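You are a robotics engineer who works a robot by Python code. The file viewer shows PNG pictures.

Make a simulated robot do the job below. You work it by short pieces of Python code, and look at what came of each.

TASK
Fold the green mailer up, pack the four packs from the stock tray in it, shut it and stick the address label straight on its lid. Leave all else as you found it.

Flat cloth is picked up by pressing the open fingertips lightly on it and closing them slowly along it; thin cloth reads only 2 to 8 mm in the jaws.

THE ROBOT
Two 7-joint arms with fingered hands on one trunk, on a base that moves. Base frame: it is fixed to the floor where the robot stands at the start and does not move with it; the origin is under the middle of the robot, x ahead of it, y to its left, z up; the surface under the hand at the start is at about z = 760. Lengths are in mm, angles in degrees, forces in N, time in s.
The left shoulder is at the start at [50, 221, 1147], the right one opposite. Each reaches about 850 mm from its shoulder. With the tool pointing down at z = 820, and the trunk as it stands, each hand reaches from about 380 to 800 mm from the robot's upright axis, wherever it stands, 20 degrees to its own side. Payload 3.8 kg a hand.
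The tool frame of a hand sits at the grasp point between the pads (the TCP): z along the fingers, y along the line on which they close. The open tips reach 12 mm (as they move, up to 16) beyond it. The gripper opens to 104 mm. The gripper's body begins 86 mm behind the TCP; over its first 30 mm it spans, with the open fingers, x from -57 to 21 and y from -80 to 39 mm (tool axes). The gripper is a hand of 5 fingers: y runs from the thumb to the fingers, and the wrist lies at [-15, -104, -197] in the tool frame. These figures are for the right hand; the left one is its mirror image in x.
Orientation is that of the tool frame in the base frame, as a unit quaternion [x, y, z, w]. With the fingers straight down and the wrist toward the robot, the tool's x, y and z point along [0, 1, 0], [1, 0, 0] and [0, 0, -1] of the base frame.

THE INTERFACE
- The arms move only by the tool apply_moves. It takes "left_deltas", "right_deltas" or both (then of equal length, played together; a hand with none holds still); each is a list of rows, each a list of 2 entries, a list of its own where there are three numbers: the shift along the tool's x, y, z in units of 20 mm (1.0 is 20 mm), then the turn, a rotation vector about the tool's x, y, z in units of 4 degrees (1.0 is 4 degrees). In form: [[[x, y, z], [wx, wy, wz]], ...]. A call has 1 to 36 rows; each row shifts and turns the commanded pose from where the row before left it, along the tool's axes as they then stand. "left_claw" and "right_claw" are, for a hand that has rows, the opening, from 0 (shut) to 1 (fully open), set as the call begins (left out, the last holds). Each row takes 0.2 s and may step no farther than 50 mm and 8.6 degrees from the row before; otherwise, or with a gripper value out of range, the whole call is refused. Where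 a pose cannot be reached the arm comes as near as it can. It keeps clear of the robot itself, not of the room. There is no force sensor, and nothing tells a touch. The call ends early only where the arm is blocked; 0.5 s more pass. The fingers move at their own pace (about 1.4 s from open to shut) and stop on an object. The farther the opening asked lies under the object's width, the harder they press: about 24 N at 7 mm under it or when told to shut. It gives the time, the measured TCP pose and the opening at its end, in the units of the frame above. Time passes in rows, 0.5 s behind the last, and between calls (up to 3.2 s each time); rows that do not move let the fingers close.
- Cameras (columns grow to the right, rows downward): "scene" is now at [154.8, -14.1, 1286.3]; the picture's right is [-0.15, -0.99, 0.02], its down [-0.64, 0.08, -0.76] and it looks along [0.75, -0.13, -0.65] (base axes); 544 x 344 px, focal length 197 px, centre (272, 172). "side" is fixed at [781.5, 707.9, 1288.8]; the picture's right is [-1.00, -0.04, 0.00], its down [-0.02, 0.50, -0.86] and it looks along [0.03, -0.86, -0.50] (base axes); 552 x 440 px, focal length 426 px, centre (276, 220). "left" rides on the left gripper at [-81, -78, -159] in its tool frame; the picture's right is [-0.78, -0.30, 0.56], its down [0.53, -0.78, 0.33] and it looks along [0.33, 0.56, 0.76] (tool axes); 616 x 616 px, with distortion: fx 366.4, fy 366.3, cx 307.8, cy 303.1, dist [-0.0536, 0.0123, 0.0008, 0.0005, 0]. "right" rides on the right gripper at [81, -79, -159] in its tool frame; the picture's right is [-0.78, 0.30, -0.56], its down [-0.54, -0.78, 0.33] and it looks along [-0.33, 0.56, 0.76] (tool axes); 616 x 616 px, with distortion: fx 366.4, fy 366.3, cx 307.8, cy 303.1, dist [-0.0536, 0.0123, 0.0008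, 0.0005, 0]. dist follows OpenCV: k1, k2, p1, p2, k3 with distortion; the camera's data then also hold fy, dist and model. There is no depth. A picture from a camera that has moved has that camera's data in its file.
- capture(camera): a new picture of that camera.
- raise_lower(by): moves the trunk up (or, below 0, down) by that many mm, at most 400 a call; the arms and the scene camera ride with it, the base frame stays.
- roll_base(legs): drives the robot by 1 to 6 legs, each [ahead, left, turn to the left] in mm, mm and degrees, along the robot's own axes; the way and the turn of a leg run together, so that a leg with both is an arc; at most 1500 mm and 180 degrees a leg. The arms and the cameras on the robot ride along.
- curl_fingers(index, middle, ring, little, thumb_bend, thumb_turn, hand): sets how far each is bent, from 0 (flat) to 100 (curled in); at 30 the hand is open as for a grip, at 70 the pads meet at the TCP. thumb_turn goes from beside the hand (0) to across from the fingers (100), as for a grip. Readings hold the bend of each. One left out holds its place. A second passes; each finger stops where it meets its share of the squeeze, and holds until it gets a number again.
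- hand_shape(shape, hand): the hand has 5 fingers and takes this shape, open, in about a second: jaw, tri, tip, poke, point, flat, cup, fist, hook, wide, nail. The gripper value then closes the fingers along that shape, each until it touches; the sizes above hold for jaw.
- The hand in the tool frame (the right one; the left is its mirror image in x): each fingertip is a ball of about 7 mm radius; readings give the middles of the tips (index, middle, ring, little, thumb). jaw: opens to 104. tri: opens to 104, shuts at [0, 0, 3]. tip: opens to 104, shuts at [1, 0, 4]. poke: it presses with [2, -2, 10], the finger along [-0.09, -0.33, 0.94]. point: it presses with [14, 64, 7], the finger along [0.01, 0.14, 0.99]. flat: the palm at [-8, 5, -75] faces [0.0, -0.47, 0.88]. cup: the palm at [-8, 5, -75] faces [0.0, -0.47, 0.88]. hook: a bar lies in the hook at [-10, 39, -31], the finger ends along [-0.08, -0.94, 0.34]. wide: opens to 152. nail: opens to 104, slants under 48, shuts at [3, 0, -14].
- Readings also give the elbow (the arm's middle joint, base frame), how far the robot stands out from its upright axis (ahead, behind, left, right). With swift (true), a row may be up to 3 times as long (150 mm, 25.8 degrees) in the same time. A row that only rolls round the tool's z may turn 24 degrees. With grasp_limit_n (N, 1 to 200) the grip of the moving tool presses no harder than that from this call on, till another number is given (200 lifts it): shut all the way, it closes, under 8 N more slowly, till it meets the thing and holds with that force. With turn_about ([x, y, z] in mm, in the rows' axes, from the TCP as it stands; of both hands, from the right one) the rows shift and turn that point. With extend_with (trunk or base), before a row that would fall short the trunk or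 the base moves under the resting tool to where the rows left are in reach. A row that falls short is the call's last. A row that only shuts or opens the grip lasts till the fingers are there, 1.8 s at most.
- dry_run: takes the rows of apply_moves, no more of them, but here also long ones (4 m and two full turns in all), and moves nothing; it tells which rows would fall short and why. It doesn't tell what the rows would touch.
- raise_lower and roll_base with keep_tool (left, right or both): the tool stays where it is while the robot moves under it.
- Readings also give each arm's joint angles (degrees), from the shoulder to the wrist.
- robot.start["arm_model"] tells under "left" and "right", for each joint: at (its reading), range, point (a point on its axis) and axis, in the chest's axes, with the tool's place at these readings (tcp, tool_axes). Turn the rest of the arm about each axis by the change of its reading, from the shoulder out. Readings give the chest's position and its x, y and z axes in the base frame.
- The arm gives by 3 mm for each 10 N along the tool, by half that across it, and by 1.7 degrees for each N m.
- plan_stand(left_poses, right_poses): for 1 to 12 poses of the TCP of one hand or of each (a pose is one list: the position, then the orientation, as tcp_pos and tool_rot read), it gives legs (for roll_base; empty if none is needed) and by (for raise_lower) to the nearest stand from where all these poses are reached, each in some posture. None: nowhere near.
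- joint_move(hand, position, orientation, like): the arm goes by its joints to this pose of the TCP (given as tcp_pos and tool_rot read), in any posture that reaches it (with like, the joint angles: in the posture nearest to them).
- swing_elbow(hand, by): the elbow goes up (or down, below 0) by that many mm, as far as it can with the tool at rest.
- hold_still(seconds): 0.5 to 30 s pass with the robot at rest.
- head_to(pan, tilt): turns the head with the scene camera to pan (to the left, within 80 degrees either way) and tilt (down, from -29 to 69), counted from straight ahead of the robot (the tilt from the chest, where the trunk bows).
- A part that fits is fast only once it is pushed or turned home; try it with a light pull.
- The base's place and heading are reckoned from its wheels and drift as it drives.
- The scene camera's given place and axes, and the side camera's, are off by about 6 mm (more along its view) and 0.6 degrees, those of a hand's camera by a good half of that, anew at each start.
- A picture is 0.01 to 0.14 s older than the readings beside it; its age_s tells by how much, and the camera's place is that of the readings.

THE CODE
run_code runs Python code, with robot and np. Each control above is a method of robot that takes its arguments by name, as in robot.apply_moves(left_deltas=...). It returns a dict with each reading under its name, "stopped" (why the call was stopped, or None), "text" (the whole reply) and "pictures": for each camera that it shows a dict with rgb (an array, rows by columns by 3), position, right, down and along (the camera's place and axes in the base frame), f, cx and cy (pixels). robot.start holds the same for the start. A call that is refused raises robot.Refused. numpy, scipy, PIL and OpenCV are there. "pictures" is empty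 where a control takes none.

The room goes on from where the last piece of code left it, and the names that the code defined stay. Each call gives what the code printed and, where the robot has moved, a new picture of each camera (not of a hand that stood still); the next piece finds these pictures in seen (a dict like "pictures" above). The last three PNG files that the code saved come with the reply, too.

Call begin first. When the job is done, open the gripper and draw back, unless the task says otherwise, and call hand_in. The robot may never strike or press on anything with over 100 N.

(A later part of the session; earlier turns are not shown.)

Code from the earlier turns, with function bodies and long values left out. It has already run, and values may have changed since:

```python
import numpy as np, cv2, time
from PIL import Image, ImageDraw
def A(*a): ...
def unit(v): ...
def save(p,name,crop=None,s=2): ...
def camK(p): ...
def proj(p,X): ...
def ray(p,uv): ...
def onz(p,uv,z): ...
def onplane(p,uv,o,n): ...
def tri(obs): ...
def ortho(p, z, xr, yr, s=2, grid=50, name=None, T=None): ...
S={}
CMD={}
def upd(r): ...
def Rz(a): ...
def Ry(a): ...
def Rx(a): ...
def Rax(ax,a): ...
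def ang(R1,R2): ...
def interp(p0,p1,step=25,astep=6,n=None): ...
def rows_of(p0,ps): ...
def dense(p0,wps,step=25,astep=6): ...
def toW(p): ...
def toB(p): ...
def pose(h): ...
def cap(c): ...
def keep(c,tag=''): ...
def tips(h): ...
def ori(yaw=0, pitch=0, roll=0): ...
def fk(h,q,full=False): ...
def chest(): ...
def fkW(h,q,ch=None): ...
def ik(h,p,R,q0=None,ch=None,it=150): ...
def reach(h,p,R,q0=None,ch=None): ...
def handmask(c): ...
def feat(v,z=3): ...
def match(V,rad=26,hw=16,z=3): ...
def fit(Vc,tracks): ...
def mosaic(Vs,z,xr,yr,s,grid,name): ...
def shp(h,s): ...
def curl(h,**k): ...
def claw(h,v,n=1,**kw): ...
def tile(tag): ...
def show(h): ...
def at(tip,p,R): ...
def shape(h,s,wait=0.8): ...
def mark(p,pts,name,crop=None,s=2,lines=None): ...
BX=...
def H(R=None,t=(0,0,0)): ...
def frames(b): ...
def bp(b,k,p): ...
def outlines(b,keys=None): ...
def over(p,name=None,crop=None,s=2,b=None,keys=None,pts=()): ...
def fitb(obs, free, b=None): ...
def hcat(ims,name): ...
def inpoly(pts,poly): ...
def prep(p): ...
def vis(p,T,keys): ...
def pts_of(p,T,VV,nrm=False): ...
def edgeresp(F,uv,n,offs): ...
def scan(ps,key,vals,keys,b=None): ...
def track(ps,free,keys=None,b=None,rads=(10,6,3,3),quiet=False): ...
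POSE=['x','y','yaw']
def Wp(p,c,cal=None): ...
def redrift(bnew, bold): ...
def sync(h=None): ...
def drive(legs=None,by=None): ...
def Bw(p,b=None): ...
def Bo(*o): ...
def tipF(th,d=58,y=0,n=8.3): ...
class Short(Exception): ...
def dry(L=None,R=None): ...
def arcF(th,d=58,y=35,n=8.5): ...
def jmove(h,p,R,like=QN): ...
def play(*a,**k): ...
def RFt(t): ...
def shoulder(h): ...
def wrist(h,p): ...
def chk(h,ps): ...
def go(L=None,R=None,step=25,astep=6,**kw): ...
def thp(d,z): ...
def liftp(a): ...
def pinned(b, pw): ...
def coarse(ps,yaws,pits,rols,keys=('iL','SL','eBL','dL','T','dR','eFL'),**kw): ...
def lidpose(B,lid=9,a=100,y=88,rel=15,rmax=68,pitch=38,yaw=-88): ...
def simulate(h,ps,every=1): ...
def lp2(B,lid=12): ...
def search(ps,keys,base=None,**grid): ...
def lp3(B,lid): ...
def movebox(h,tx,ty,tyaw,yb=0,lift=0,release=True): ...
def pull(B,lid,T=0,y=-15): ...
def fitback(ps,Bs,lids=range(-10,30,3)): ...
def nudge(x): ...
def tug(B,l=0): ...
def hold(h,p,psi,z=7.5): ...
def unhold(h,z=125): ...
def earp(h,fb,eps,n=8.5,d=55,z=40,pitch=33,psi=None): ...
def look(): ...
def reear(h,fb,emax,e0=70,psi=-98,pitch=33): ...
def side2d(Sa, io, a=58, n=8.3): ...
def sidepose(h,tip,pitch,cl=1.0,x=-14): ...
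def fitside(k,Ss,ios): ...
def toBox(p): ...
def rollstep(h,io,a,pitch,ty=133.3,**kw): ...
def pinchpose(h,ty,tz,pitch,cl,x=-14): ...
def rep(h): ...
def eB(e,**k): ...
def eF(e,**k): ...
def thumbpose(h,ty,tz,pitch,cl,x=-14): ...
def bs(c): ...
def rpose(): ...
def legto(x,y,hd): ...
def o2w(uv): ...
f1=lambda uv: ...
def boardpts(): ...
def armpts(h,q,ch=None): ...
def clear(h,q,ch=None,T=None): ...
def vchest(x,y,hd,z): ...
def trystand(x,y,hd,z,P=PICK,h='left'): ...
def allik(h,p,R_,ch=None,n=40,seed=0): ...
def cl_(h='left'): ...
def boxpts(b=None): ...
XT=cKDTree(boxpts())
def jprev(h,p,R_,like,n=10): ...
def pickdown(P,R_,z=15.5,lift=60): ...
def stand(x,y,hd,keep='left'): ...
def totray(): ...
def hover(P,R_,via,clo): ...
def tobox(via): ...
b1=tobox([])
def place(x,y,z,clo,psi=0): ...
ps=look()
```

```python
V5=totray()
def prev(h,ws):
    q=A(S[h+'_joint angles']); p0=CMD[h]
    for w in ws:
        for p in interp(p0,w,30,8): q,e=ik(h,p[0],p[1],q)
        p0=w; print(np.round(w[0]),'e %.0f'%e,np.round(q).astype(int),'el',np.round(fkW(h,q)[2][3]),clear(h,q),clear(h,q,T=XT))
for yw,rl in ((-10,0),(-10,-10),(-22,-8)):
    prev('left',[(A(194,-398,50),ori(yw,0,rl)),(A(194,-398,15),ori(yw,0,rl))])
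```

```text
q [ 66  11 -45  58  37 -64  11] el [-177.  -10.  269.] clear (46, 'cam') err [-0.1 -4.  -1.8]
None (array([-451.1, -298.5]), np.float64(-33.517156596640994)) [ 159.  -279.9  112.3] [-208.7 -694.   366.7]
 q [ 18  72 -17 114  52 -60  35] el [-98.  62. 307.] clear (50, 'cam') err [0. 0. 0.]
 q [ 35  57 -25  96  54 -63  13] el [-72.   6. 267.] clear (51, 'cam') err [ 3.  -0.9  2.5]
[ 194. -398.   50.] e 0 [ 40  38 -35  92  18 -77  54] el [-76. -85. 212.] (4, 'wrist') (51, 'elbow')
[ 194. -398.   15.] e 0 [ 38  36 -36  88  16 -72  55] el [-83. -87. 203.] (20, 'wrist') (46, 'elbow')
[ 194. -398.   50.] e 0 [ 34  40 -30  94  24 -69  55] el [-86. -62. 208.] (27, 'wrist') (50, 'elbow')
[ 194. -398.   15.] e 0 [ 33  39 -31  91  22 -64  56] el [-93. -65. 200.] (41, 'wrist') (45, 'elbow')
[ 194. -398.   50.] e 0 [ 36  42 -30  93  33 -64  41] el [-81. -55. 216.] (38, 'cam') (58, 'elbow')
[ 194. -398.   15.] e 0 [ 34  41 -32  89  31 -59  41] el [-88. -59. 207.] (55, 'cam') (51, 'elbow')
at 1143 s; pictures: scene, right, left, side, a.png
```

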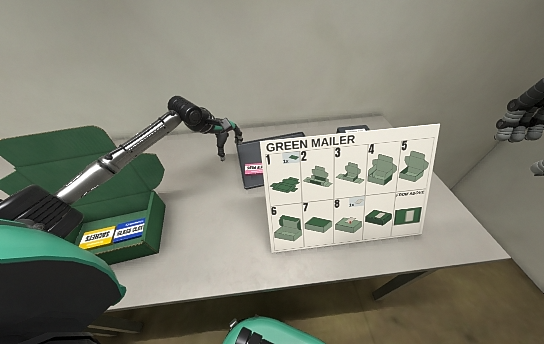

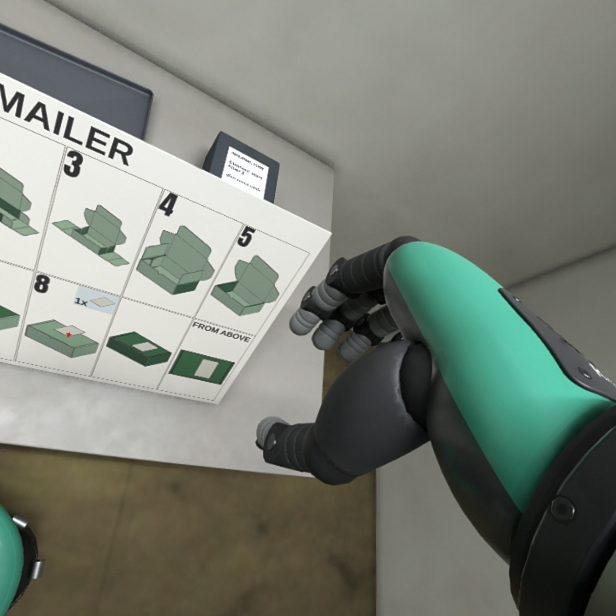

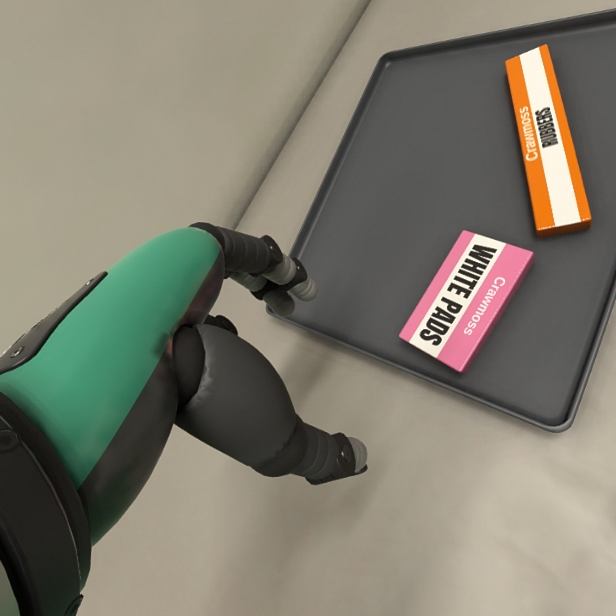

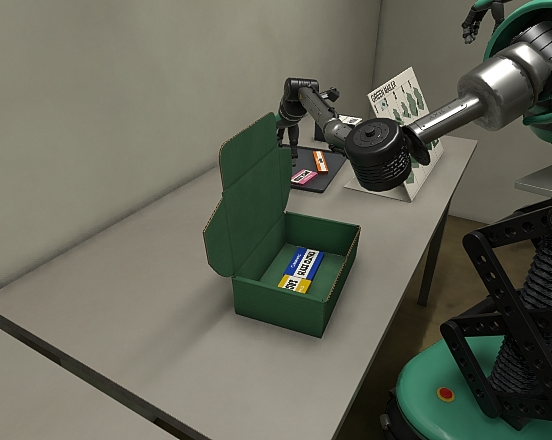

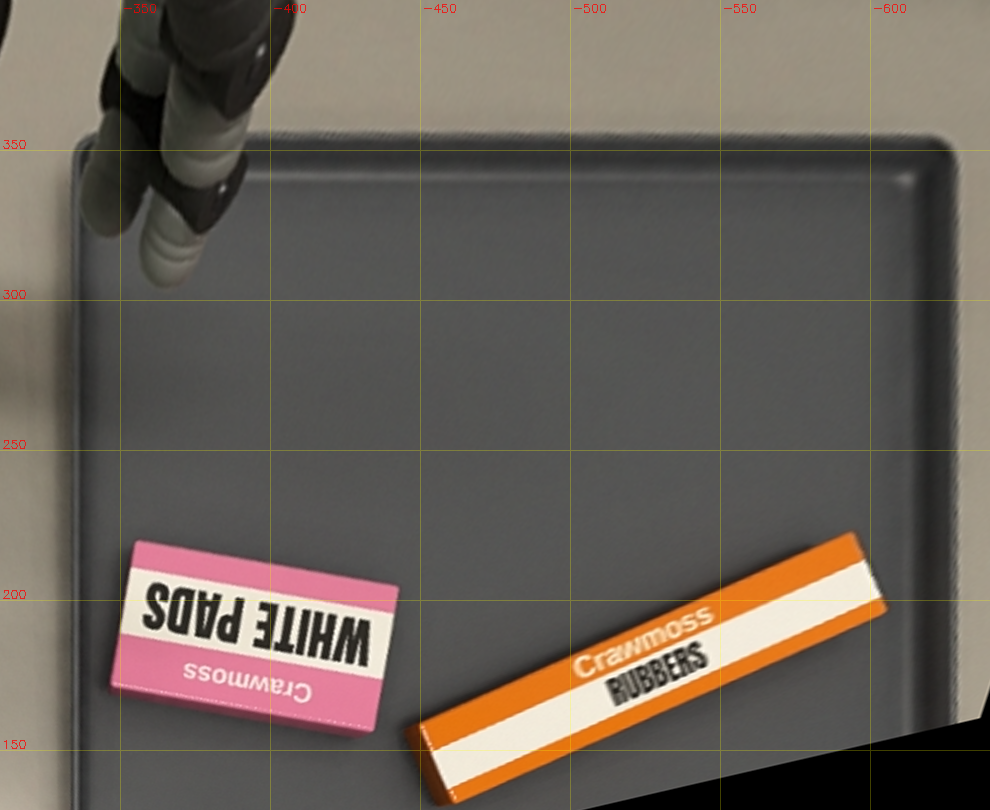

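```python
print({k:v for k,v in S.items() if ('short' in k or 'stop' in k or 'base' in k or 'bump' in k or 'reach' in k)})
PP=A(188.2,-393,0); RP_=ori(-19,0,-9)
prev('left',[(A(220,-370,55),ori(-25,0,-9)),(PP+A(0,0,36),RP_),(PP+A(0,0,15),RP_)])
go(L=[(A(220,-370,55),ori(-25,0,-9))],lc=0.66,step=15,quiet=True); cl_()
go(L=[(PP+A(0,0,36),RP_)],step=10,quiet=True); cl_()
V=cap('left'); t=tips('left'); print(t[[0,1,4]])
ortho(V,15,(130,260),(-470,-320),s=5,grid=50,name='a.png')
```

```text
{'stopped': None, 'right hand out of reach, approached as far as the arm can': 'row 1 (row 1: joint 4 at its end (1 is at the shoulder); short by 4.0 mm and 0.0 degrees)', 'left hand out of reach, approached as far as the arm can': 'row 1', 'stopped in row 3 (right hand)': 'the arm was blocked; the commanded pose is now the measured one', 'cut short': 'leg 2'}
[ 220. -370.   55.] e 0 [ 36  46 -28  89  41 -60  32] el [-77. -42. 228.] (55, 'cam') (53, 'fore')
[ 188. -393.   36.] e 0 [ 33  43 -30  94  30 -63  45] el [-89. -50. 210.] (41, 'cam') (55, 'elbow')
[ 188. -393.   15.] e 0 [ 32  42 -31  91  29 -60  45] el [-93. -52. 205.] (51, 'cam') (51, 'elbow')
 q [ 36  46 -28  89  41 -60  32] el [-77. -41. 228.] clear (53, 'cam') err [-1.3 -0.7  1.9]
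 q [ 32  42 -29  94  30 -63  45] el [-86. -51. 210.] clear (41, 'cam') err [2.2 0.9 1.1]
[[ 225.6 -414.1   35.6]
 [ 232.1 -397.5   30.8]
 [ 150.8 -379.3   33.4]]
at 1146 s; pictures: scene, left, side, a.png
```

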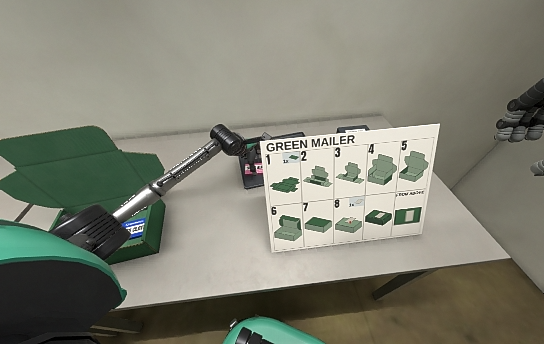

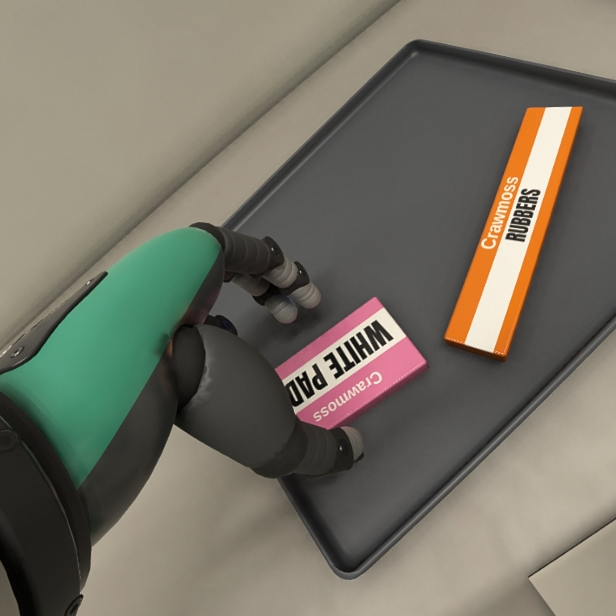

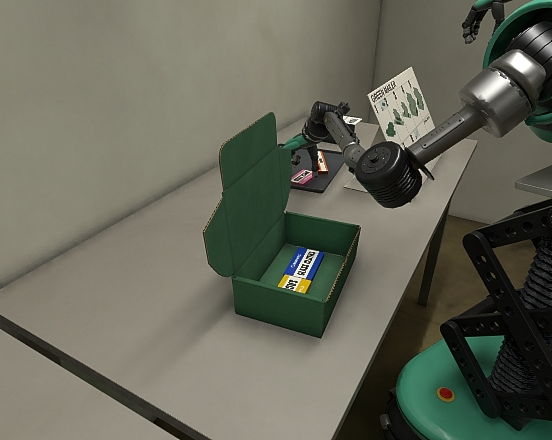

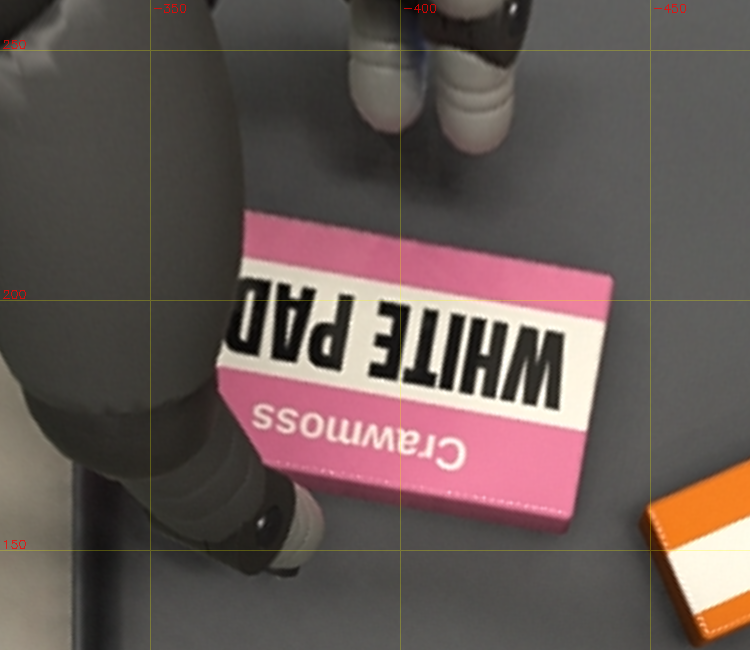

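```python
RP_=ori(-17,0,-2.5); PP=A(188,-394,0)
prev('left',[(PP+A(0,0,24),RP_),(PP+A(0,0,15),RP_)])
pickdown(PP,RP_,z=15.3,lift=27)
go(L=[(A(215,-370,50),ori(-25,0,-3))],step=8,quiet=True); cl_(); print(S['left_width'])
```

```text
[ 188. -394.   24.] e 0 [ 35  39 -33  92  22 -68  48] el [-87. -67. 205.] (27, 'wrist') (48, 'elbow')
[ 188. -394.   15.] e 0 [ 34  39 -33  91  22 -67  48] el [-89. -68. 203.] (30, 'wrist') (47, 'elbow')
 q [ 34  39 -33  91  22 -67  47] el [-91. -68. 202.] clear (30, 'wrist') err [-0.9 -0.1  2. ]
tips z [13.  10.2 12.1]
w 45.0 [12.  10.9 12.6]
w 43.2
 q [ 37  44 -30  90  34 -64  34] el [-76. -49. 222.] clear (49, 'cam') err [0.8 1.5 0.6]
43.2
at 1152 s; pictures: scene, left, side
```

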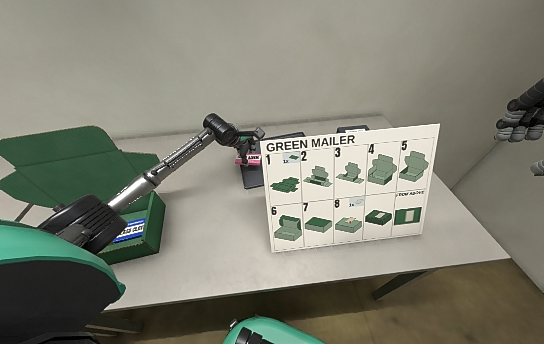

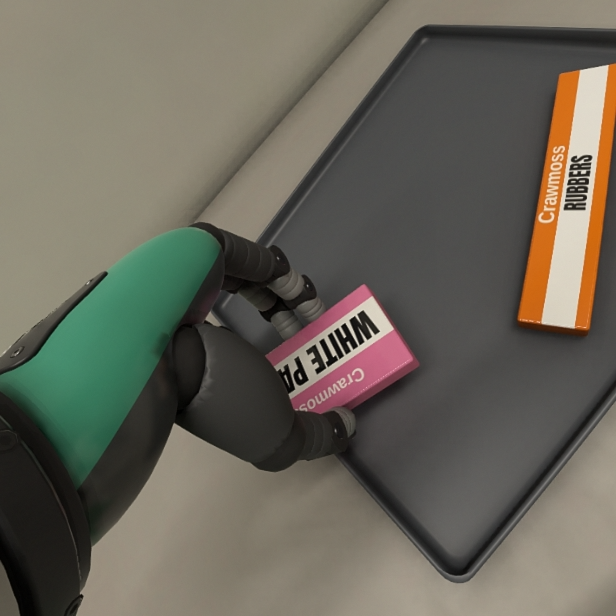

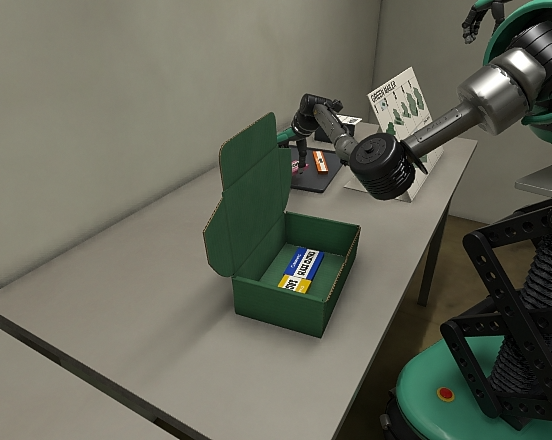

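```python
b1=tobox([(A(215,-320,100),ori(-32,0))])
```

```text
q [ 14  76 -13 117  52 -61  39] el [-104.   79.  327.] clear (58, 'cam') err [ 0.7 -2.   3.2]
None (array([-533.3, -197.3]), np.float64(-11.817156596640999)) [ 149.8 -260.7  126.2] [-159.4 -474.4  365.6]
 q [ 64  15 -44  66  36 -68  15] el [-182.   13.  263.] clear (67, 'cam') err [0. 0. 0.]
43.2
 q [ 43  31 -44 116  22 -91  47] el [-247.  106.  204.] clear (138, 'knuckle') err [-1.   3.3  2.3]
{'x': 30.3, 'y': 59.6, 'yaw': 1.4}
at 1162 s; pictures: scene, right, left, side, b.png
```

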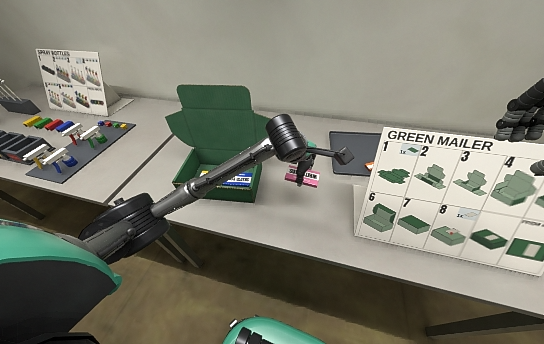

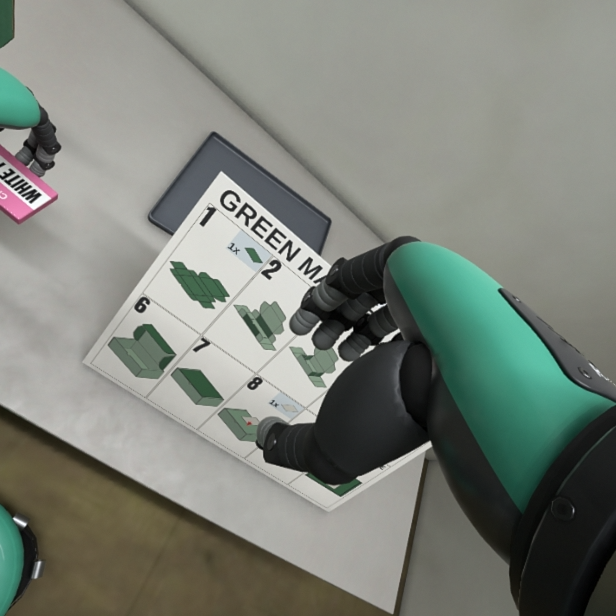

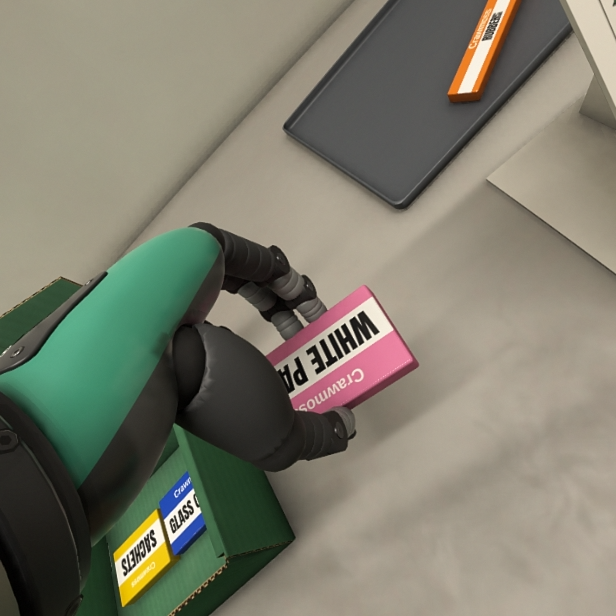

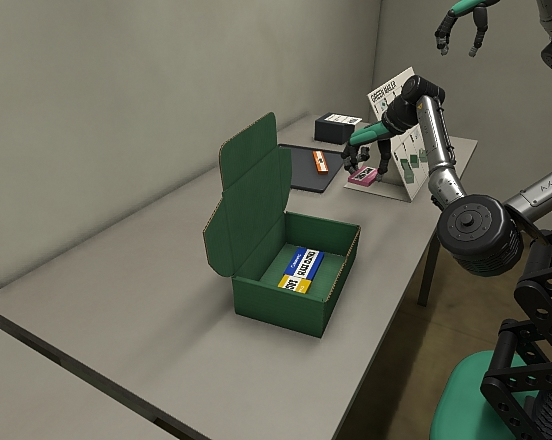

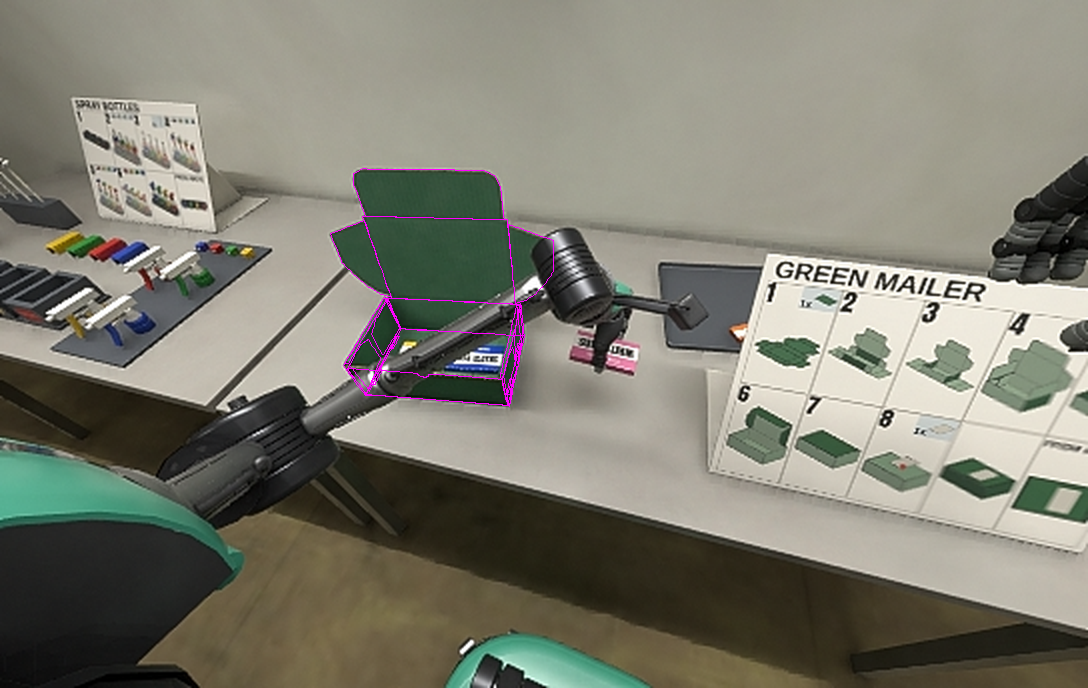

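```python
redrift(b1,BX); sync()
place(11,-44,25.5,0.68)
ps=look(); track(ps,POSE,rads=(5,3))
```

```text
drift [-3.   4.4  0. ] -0.08645041880103332
 q [ 26  58 -20 114  37 -77  45] el [-312.  225.  250.] clear (285, 'cam') err [ 3.8 -1.3 -0.1]
at [  9.4 -42.3  26.5] 43.2
opened 71.7
{'x': 33.0, 'y': 54.3, 'yaw': 1.3}
at 1173 s; pictures: scene, left, side
```

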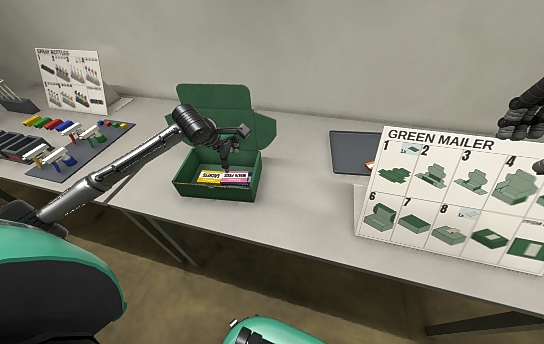

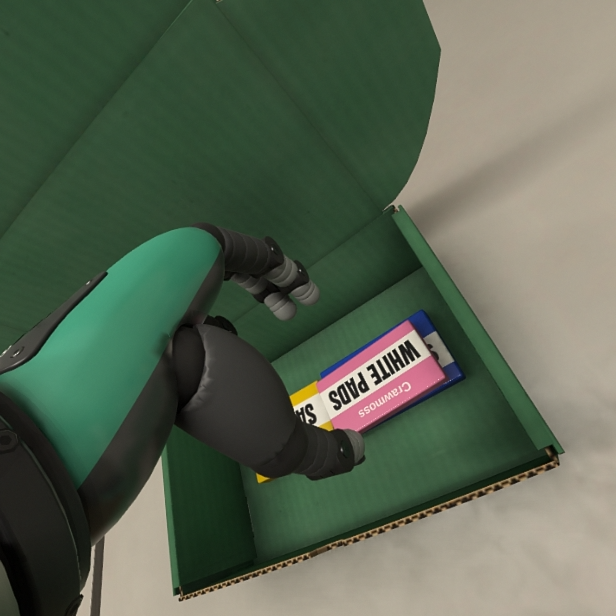

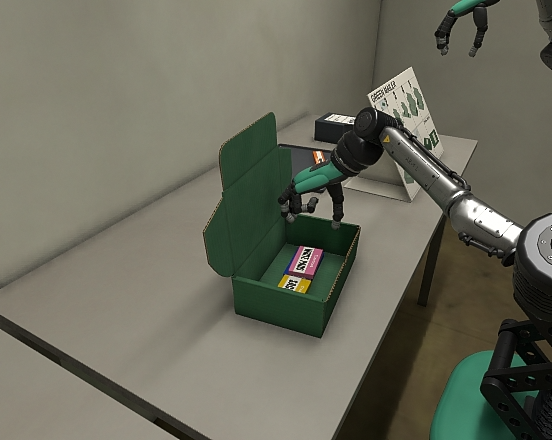

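```python
go(L=[(Bw((-10,-150,122)),Bo(0)),(A(-10,-230,125),ori(-20,0)),(A(160,-280,115),ori(-32,0))],step=25,quiet=True); cl_()
stand(-450,-300,-30); cl_()
go(L=[(A(250,-345,100),ori(-45,0))],step=20,quiet=True); cl_()
stand(-450,-300,-52); cl_()
go(L=[(A(240,-400,90),ori(-80,0))],step=20,quiet=True); cl_()
V5=cap('left'); ortho(V5,15,(130,400),(-640,-310),s=3,grid=50,name='a.png')
for p,yw in ((A(183,-525,15),-120),(A(176,-510,15),-135),(A(170,-495,15),-150)):
    prev('left',[(p+A(0,0,35),ori(yw,0)),(p,ori(yw,0))]); dry(L=[(p+A(0,0,35),ori(yw,0)),(p,ori(yw,0))])
```

```text
q [ 67  10 -45  57  37 -65  10] el [-175.  -17.  269.] clear (45, 'cam') err [-1.2 -2.1 -1.4]
None (array([-455.1, -299.3]), np.float64(-30.330706177839968)) [ 160.7 -288.7  114.6] [-186.1 -677.7  366.2]
 q [ 28  60 -22 110  47 -68  28] el [-108.   47.  267.] clear (41, 'cam') err [0. 0. 0.]
 q [ 49  43 -30  78  53 -64  -2] el [-62. -54. 250.] clear (69, 'cam') err [ 2.6  0.  -0.3]
None (array([-445.8, -302.3]), np.float64(-47.03070617783997)) [ 251.5 -351.8   99.6] [-303.4 -739.4  365.2]
 q [ 12  74  -9  95  68 -50  11] el [-26. -15. 322.] clear (68, 'cam') err [0. 0. 0.]
 q [ 32  60 -17  79  84 -65 -39] el [-12. -78. 277.] clear (85, 'cam') err [ 1.  -1.4  0.4]
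[ 183. -525.   50.] e 0 [ 57  36 -32  50  83 -82 -78] el [   1. -225.  264.] (53, 'fore') (74, 'elbow')
[ 183. -525.   15.] e 0 [ 57  33 -33  44  82 -79 -82] el [  -4. -236.  258.] (50, 'fore') (83, 'elbow')
every row is in reach
[ 176. -510.   50.] e 0 [ 62  33 -35  43  84 -90 -93] el [   4. -242.  276.] (46, 'fore') (86, 'elbow')
[ 176. -510.   15.] e 0 [ 62  30 -36  35  83 -88 -99] el [  -2. -257.  273.] (36, 'fore') (99, 'elbow')
every row is in reach
[ 170. -495.   50.] e 0 [  66   31  -38   34   83  -99 -108] el [   5. -262.  290.] (35, 'fore') (104, 'elbow')
[ 170. -495.   15.] e 0 [  68   26  -40   23   81  -95 -116] el [  -2. -285.  293.] (19, 'fore') (126, 'elbow')
every row is in reach
at 1190 s; pictures: scene, right, left, side, a.png
```

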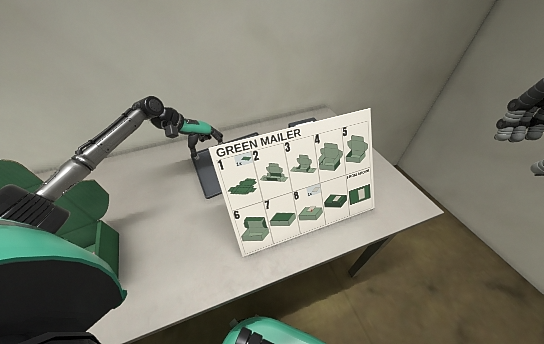

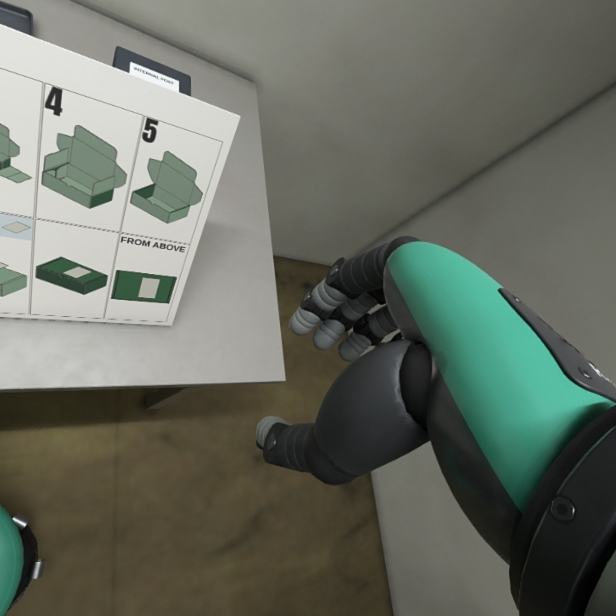

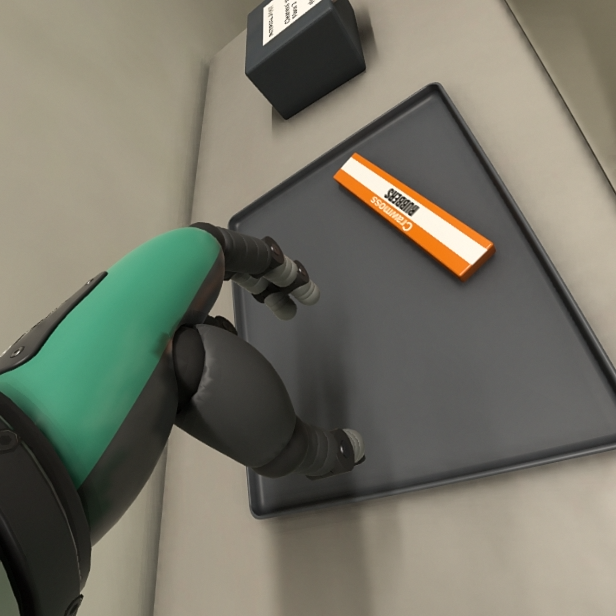

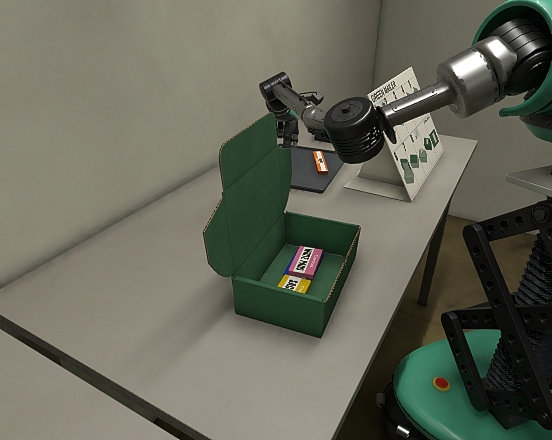

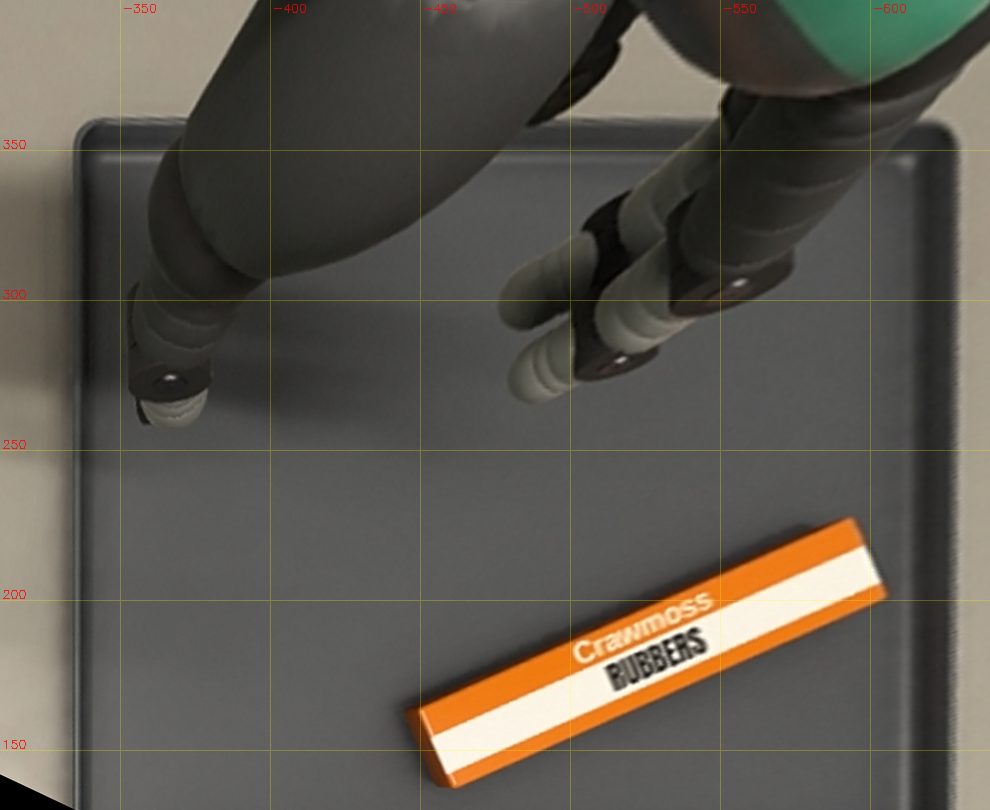

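```python
PO=A(182,-525,0); RO=ori(-128,0)
go(L=[(A(215,-470,70),ori(-110,0))],lc=0.56,step=15,astep=5,quiet=True); cl_()
go(L=[(PO+A(0,0,45),RO)],step=10,astep=4,quiet=True); cl_()
V=cap('left'); t=tips('left'); print(t[[0,1,4]])
ortho(V,15,(120,260),(-610,-440),s=5,grid=50,name='a.png')
```

```text
q [ 52  44 -27  58  84 -81 -70] el [   4. -177.  266.] clear (100, 'cam') err [ 2.4  0.9 -0.2]
 q [ 62  32 -33  41  82 -86 -88] el [   5. -249.  274.] clear (41, 'fore') err [ 0.8  0.8 -0. ]
[[ 153.4 -546.8   40.7]
 [ 167.6 -558.6   41. ]
 [ 205.2 -494.4   42.2]]
at 1193 s; pictures: scene, left, side, a.png
```

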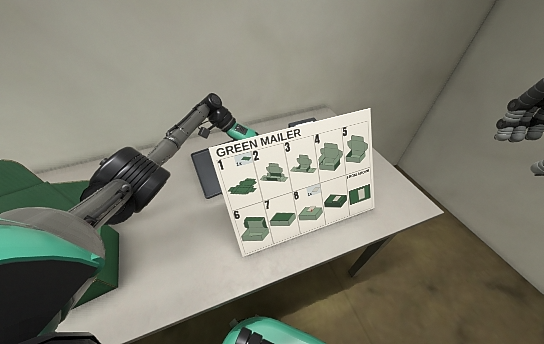

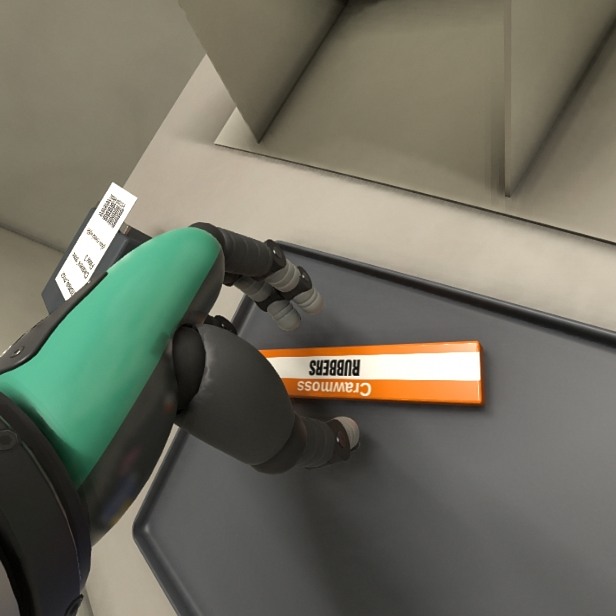

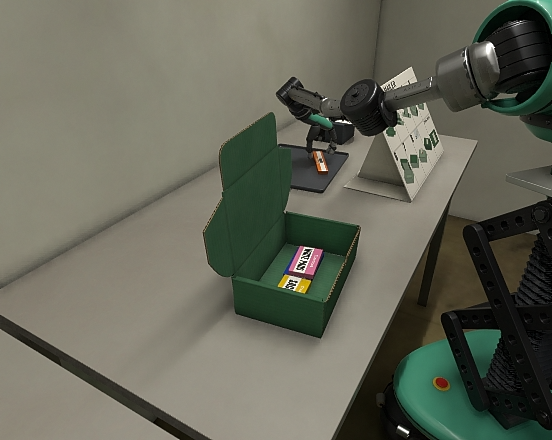

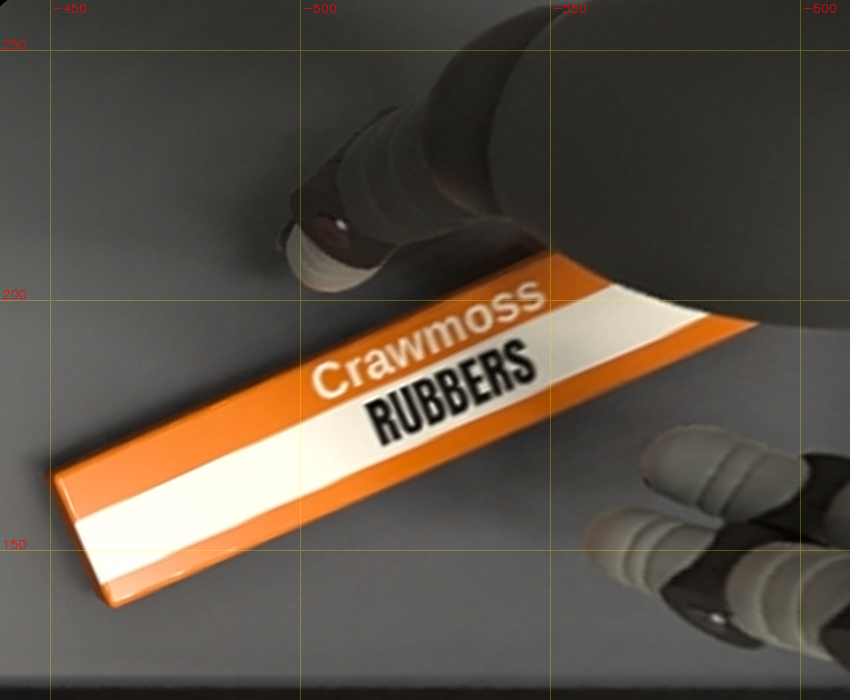

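```python
VL=[V,V5]
pickdown(PO,RO,z=15.2,lift=40)
claw('left',0,1); print(S['left_width'],S['left_fingertips'])
```

```text
q [ 62  29 -33  34  81 -84 -93] el [  -5. -262.  272.] clear (31, 'fore') err [0.8 0.4 0.8]
tips z [12.2 12.6 13.9]
w 28.9 [11.7 12.7 13.3]
w 24.2
24.2 [[-8.9, 13.4, 5.0], [9.1, 20.1, 2.2], [25.1, -5.3, -65.0], [37.4, -6.4, -69.6], [-0.1, -24.4, 2.9]]
at 1199 s; pictures: scene, left, side
```

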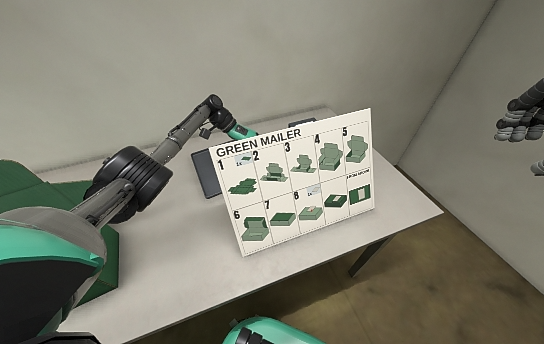

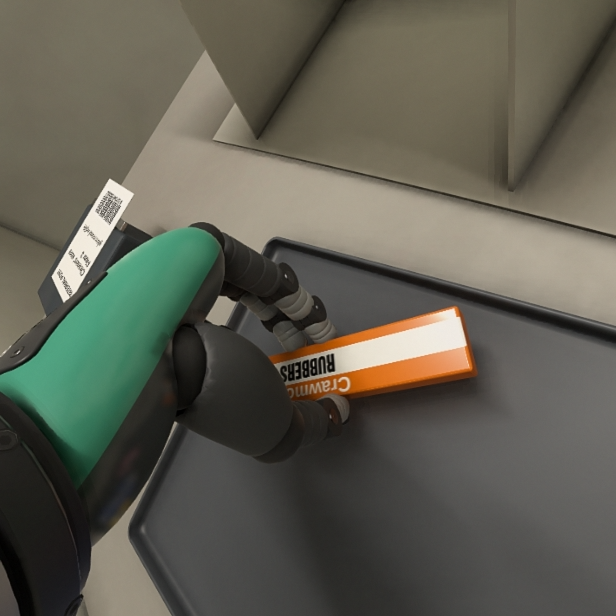

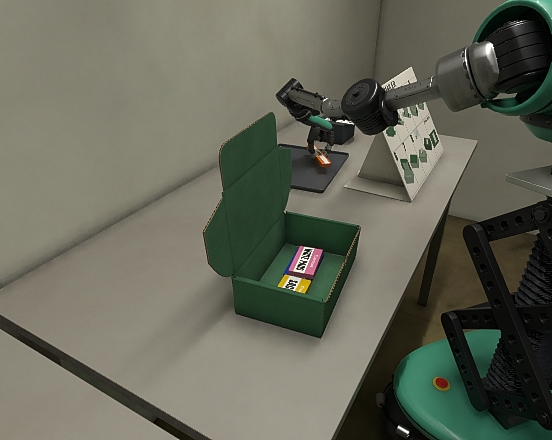

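```python
P2=A(240,-455,0); R2=ori(-60,0)
go(L=[(A(215,-480,45),ori(-100,0)),(P2+A(0,0,40),R2)],step=10,astep=3,quiet=True); cl_(); print(S['left_width'])
go(L=[(P2+A(0,0,16.5),R2)],step=5,quiet=True)
claw('left',0.5,4); print(S['left_width'])
go(L=[(P2+A(0,0,60),R2)],step=8,quiet=True); cl_()
V=cap('left'); ortho(V,15,(140,340),(-540,-370),s=5,grid=50,name='a.png')
```

```text
q [ 34  52 -24  79  61 -54  -8] el [ -16. -109.  248.] clear (74, 'cam') err [1.4 0.6 0.1]
24.4
52.3
 q [ 35  54 -24  82  61 -57  -7] el [ -11. -105.  254.] clear (64, 'cam') err [-0.5  0.1 -0.8]
at 1209 s; pictures: scene, left, side, a.png
```

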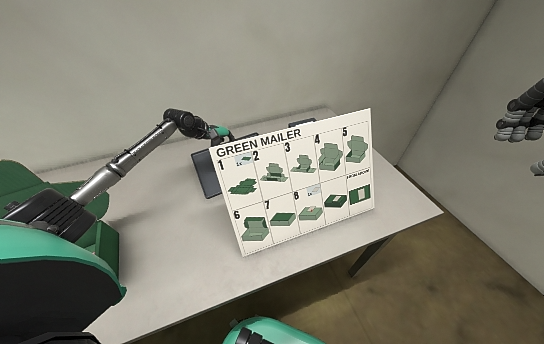

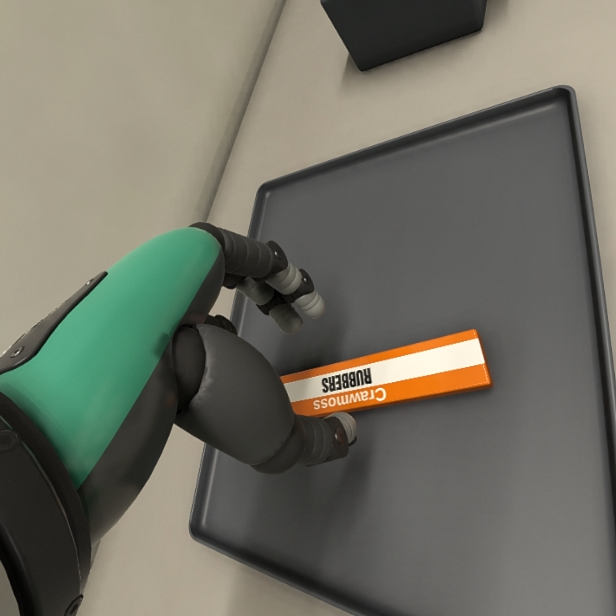

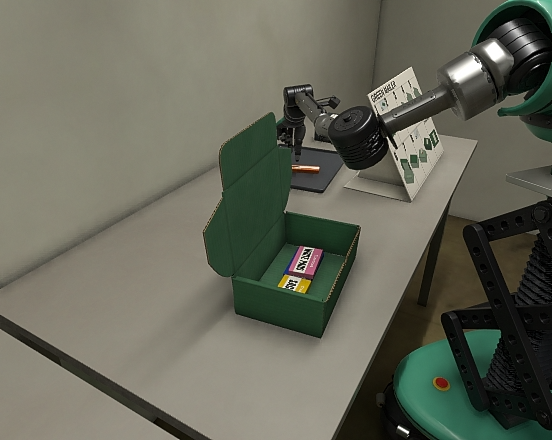

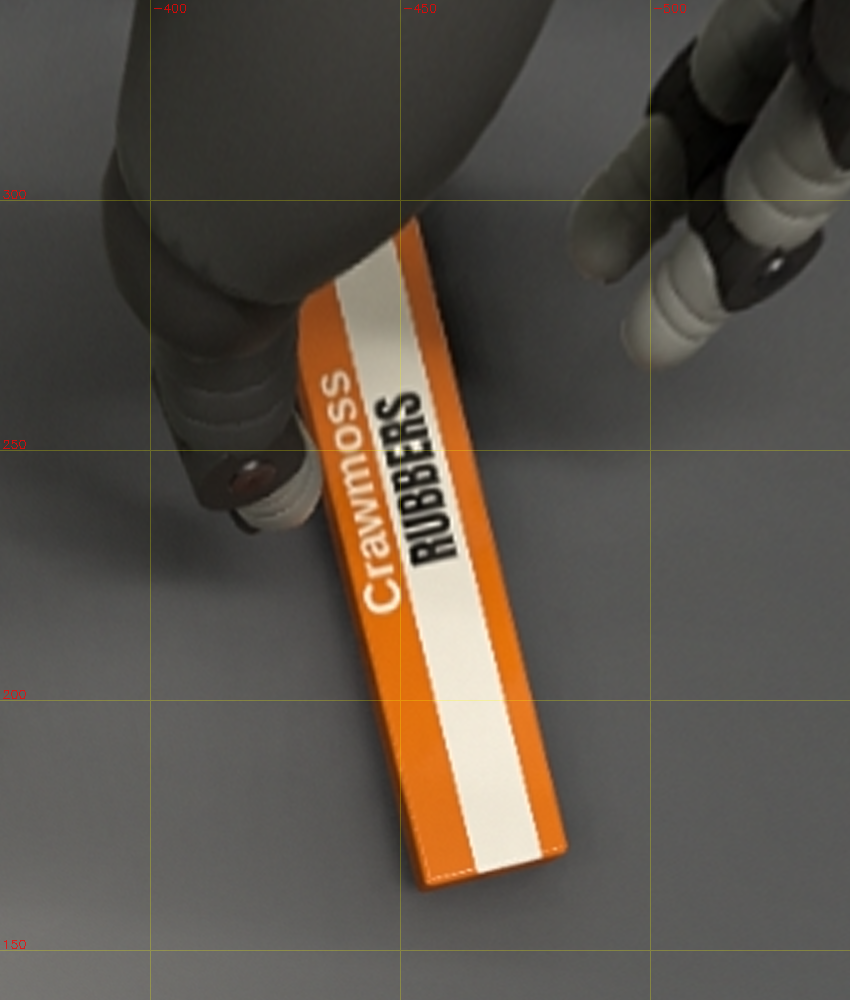

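```python
W1=(A(255,-560,120),ori(-75,5)); W2=(A(270,-560,50),ori(-95,25))
prev('left',[W1,W2])
go(L=[(A(245,-480,100),ori(-70,0)),W1],step=15,quiet=True); cl_(); VL1=cap('left')
go(L=[W2],step=15,quiet=True); cl_(); VL2=cap('left')
from PIL import Image
Image.fromarray(VL1['rgb']).crop((180,0,560,300)).resize((1140,900),Image.LANCZOS).save('a.png')
Image.fromarray(VL2['rgb']).crop((180,0,616,340)).resize((1308,1020),Image.LANCZOS).save('b.png')
```

```text
[ 255. -560.  120.] e 0 [ 57  39 -29  61  67 -63 -30] el [   6. -208.  270.] (62, 'fore') (62, 'elbow')
[ 270. -560.   50.] e 6 [ 65  27 -15  16  93 -67 -94] el [   2. -268.  289.] (38, 'elbow') (109, 'elbow')
 q [ 57  38 -28  61  66 -63 -30] el [   3. -212.  266.] clear (62, 'fore') err [ 1.4  1.  -2.5]
Traceback (most recent call last):
  File "code153", line 4, in <module>
    go(L=[W2],step=15,quiet=True); cl_(); VL2=cap('left')
    ~~^^^^^^^^^^^^^^^^^^^^^^^^^^^
  File "code37", line 13, in go
    if l: chk('left',l)
          ~~~^^^^^^^^^^
  File "code37", line 7, in chk
    if min(d)<min(246,d0-1) or max(d)>max(612,d0+1): raise Short('%s wrist distance %s'%(h,np.round(d)))
                                                     ^^^^^^^^^^^^^^^^^^^^^^^^^^^^^^^^^^^^^^^^^^^^^^^^^^^
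Short: left wrist distance [572. 582. 595. 611. 630.]
at 1211 s; pictures: scene, left, side
```

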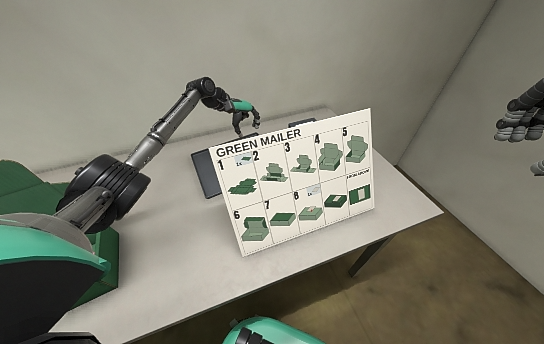

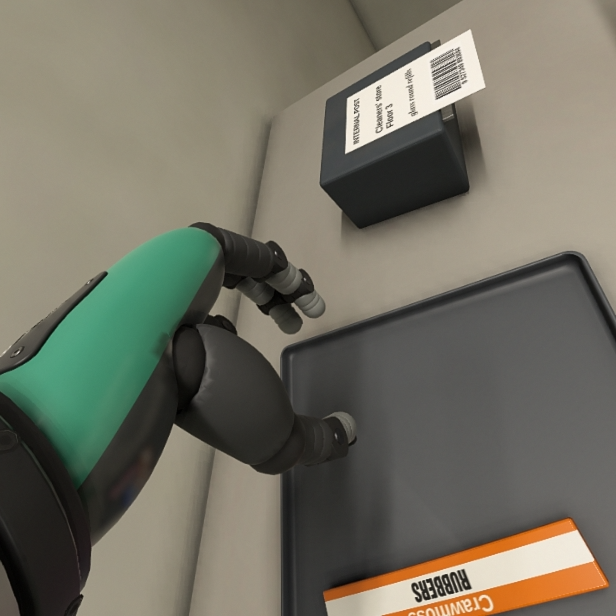

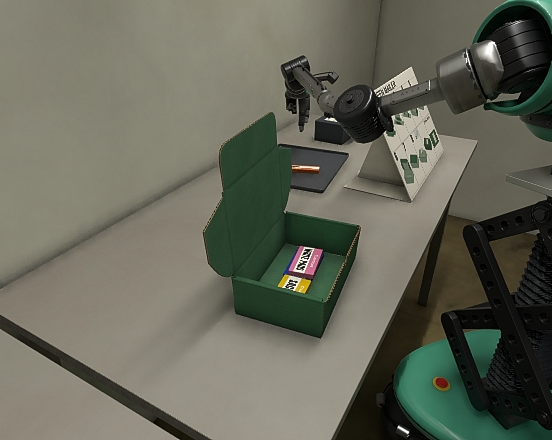

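```python
from PIL import Image
W2=(A(225,-555,70),ori(-85,22)); prev('left',[W2])
go(L=[W2],step=12,quiet=True); cl_(); VL2=cap('left')
Image.fromarray(VL1['rgb']).crop((280,0,530,250)).resize((1000,1000),Image.LANCZOS).save('a.png')
Image.fromarray(VL2['rgb']).crop((180,0,530,300)).resize((1400,1200),Image.LANCZOS).save('b.png')
PO=A(242.9,-450.9,0); RO=ori(-76.5,0)
go(L=[(PO+A(0,0,55),RO)],lc=0.45,step=15,quiet=True); cl_()
pickdown(PO,RO,z=15.2,lift=50)
claw('left',0,1); print(S['left_width'],S['left_fingertips'])
```

```text
[ 225. -555.   70.] e 0 [ 39  39 -16  66  87 -52 -57] el [ -25. -169.  220.] (83, 'cam') (67, 'elbow')
 q [ 39  38 -16  65  86 -52 -57] el [ -28. -170.  217.] clear (85, 'cam') err [ 0.8  0.  -2.2]
 q [ 39  51 -23  72  74 -61 -34] el [ -11. -123.  254.] clear (79, 'cam') err [ 0.5 -0.4 -0.8]
 q [ 38  48 -23  68  74 -58 -38] el [ -13. -130.  242.] clear (96, 'cam') err [ 1.2 -0.9 -0.3]
tips z [12.1 13.1 13.9]
w 24.7 [13.1 13.2 14.6]
w 23.2
23.2 [[-8.9, 18.6, 4.1], [8.8, 18.1, 4.5], [24.5, -4.9, -66.3], [36.7, -6.0, -70.6], [0.4, -20.9, 2.6]]
at 1221 s; pictures: scene, left, side, a.png, b.png
```

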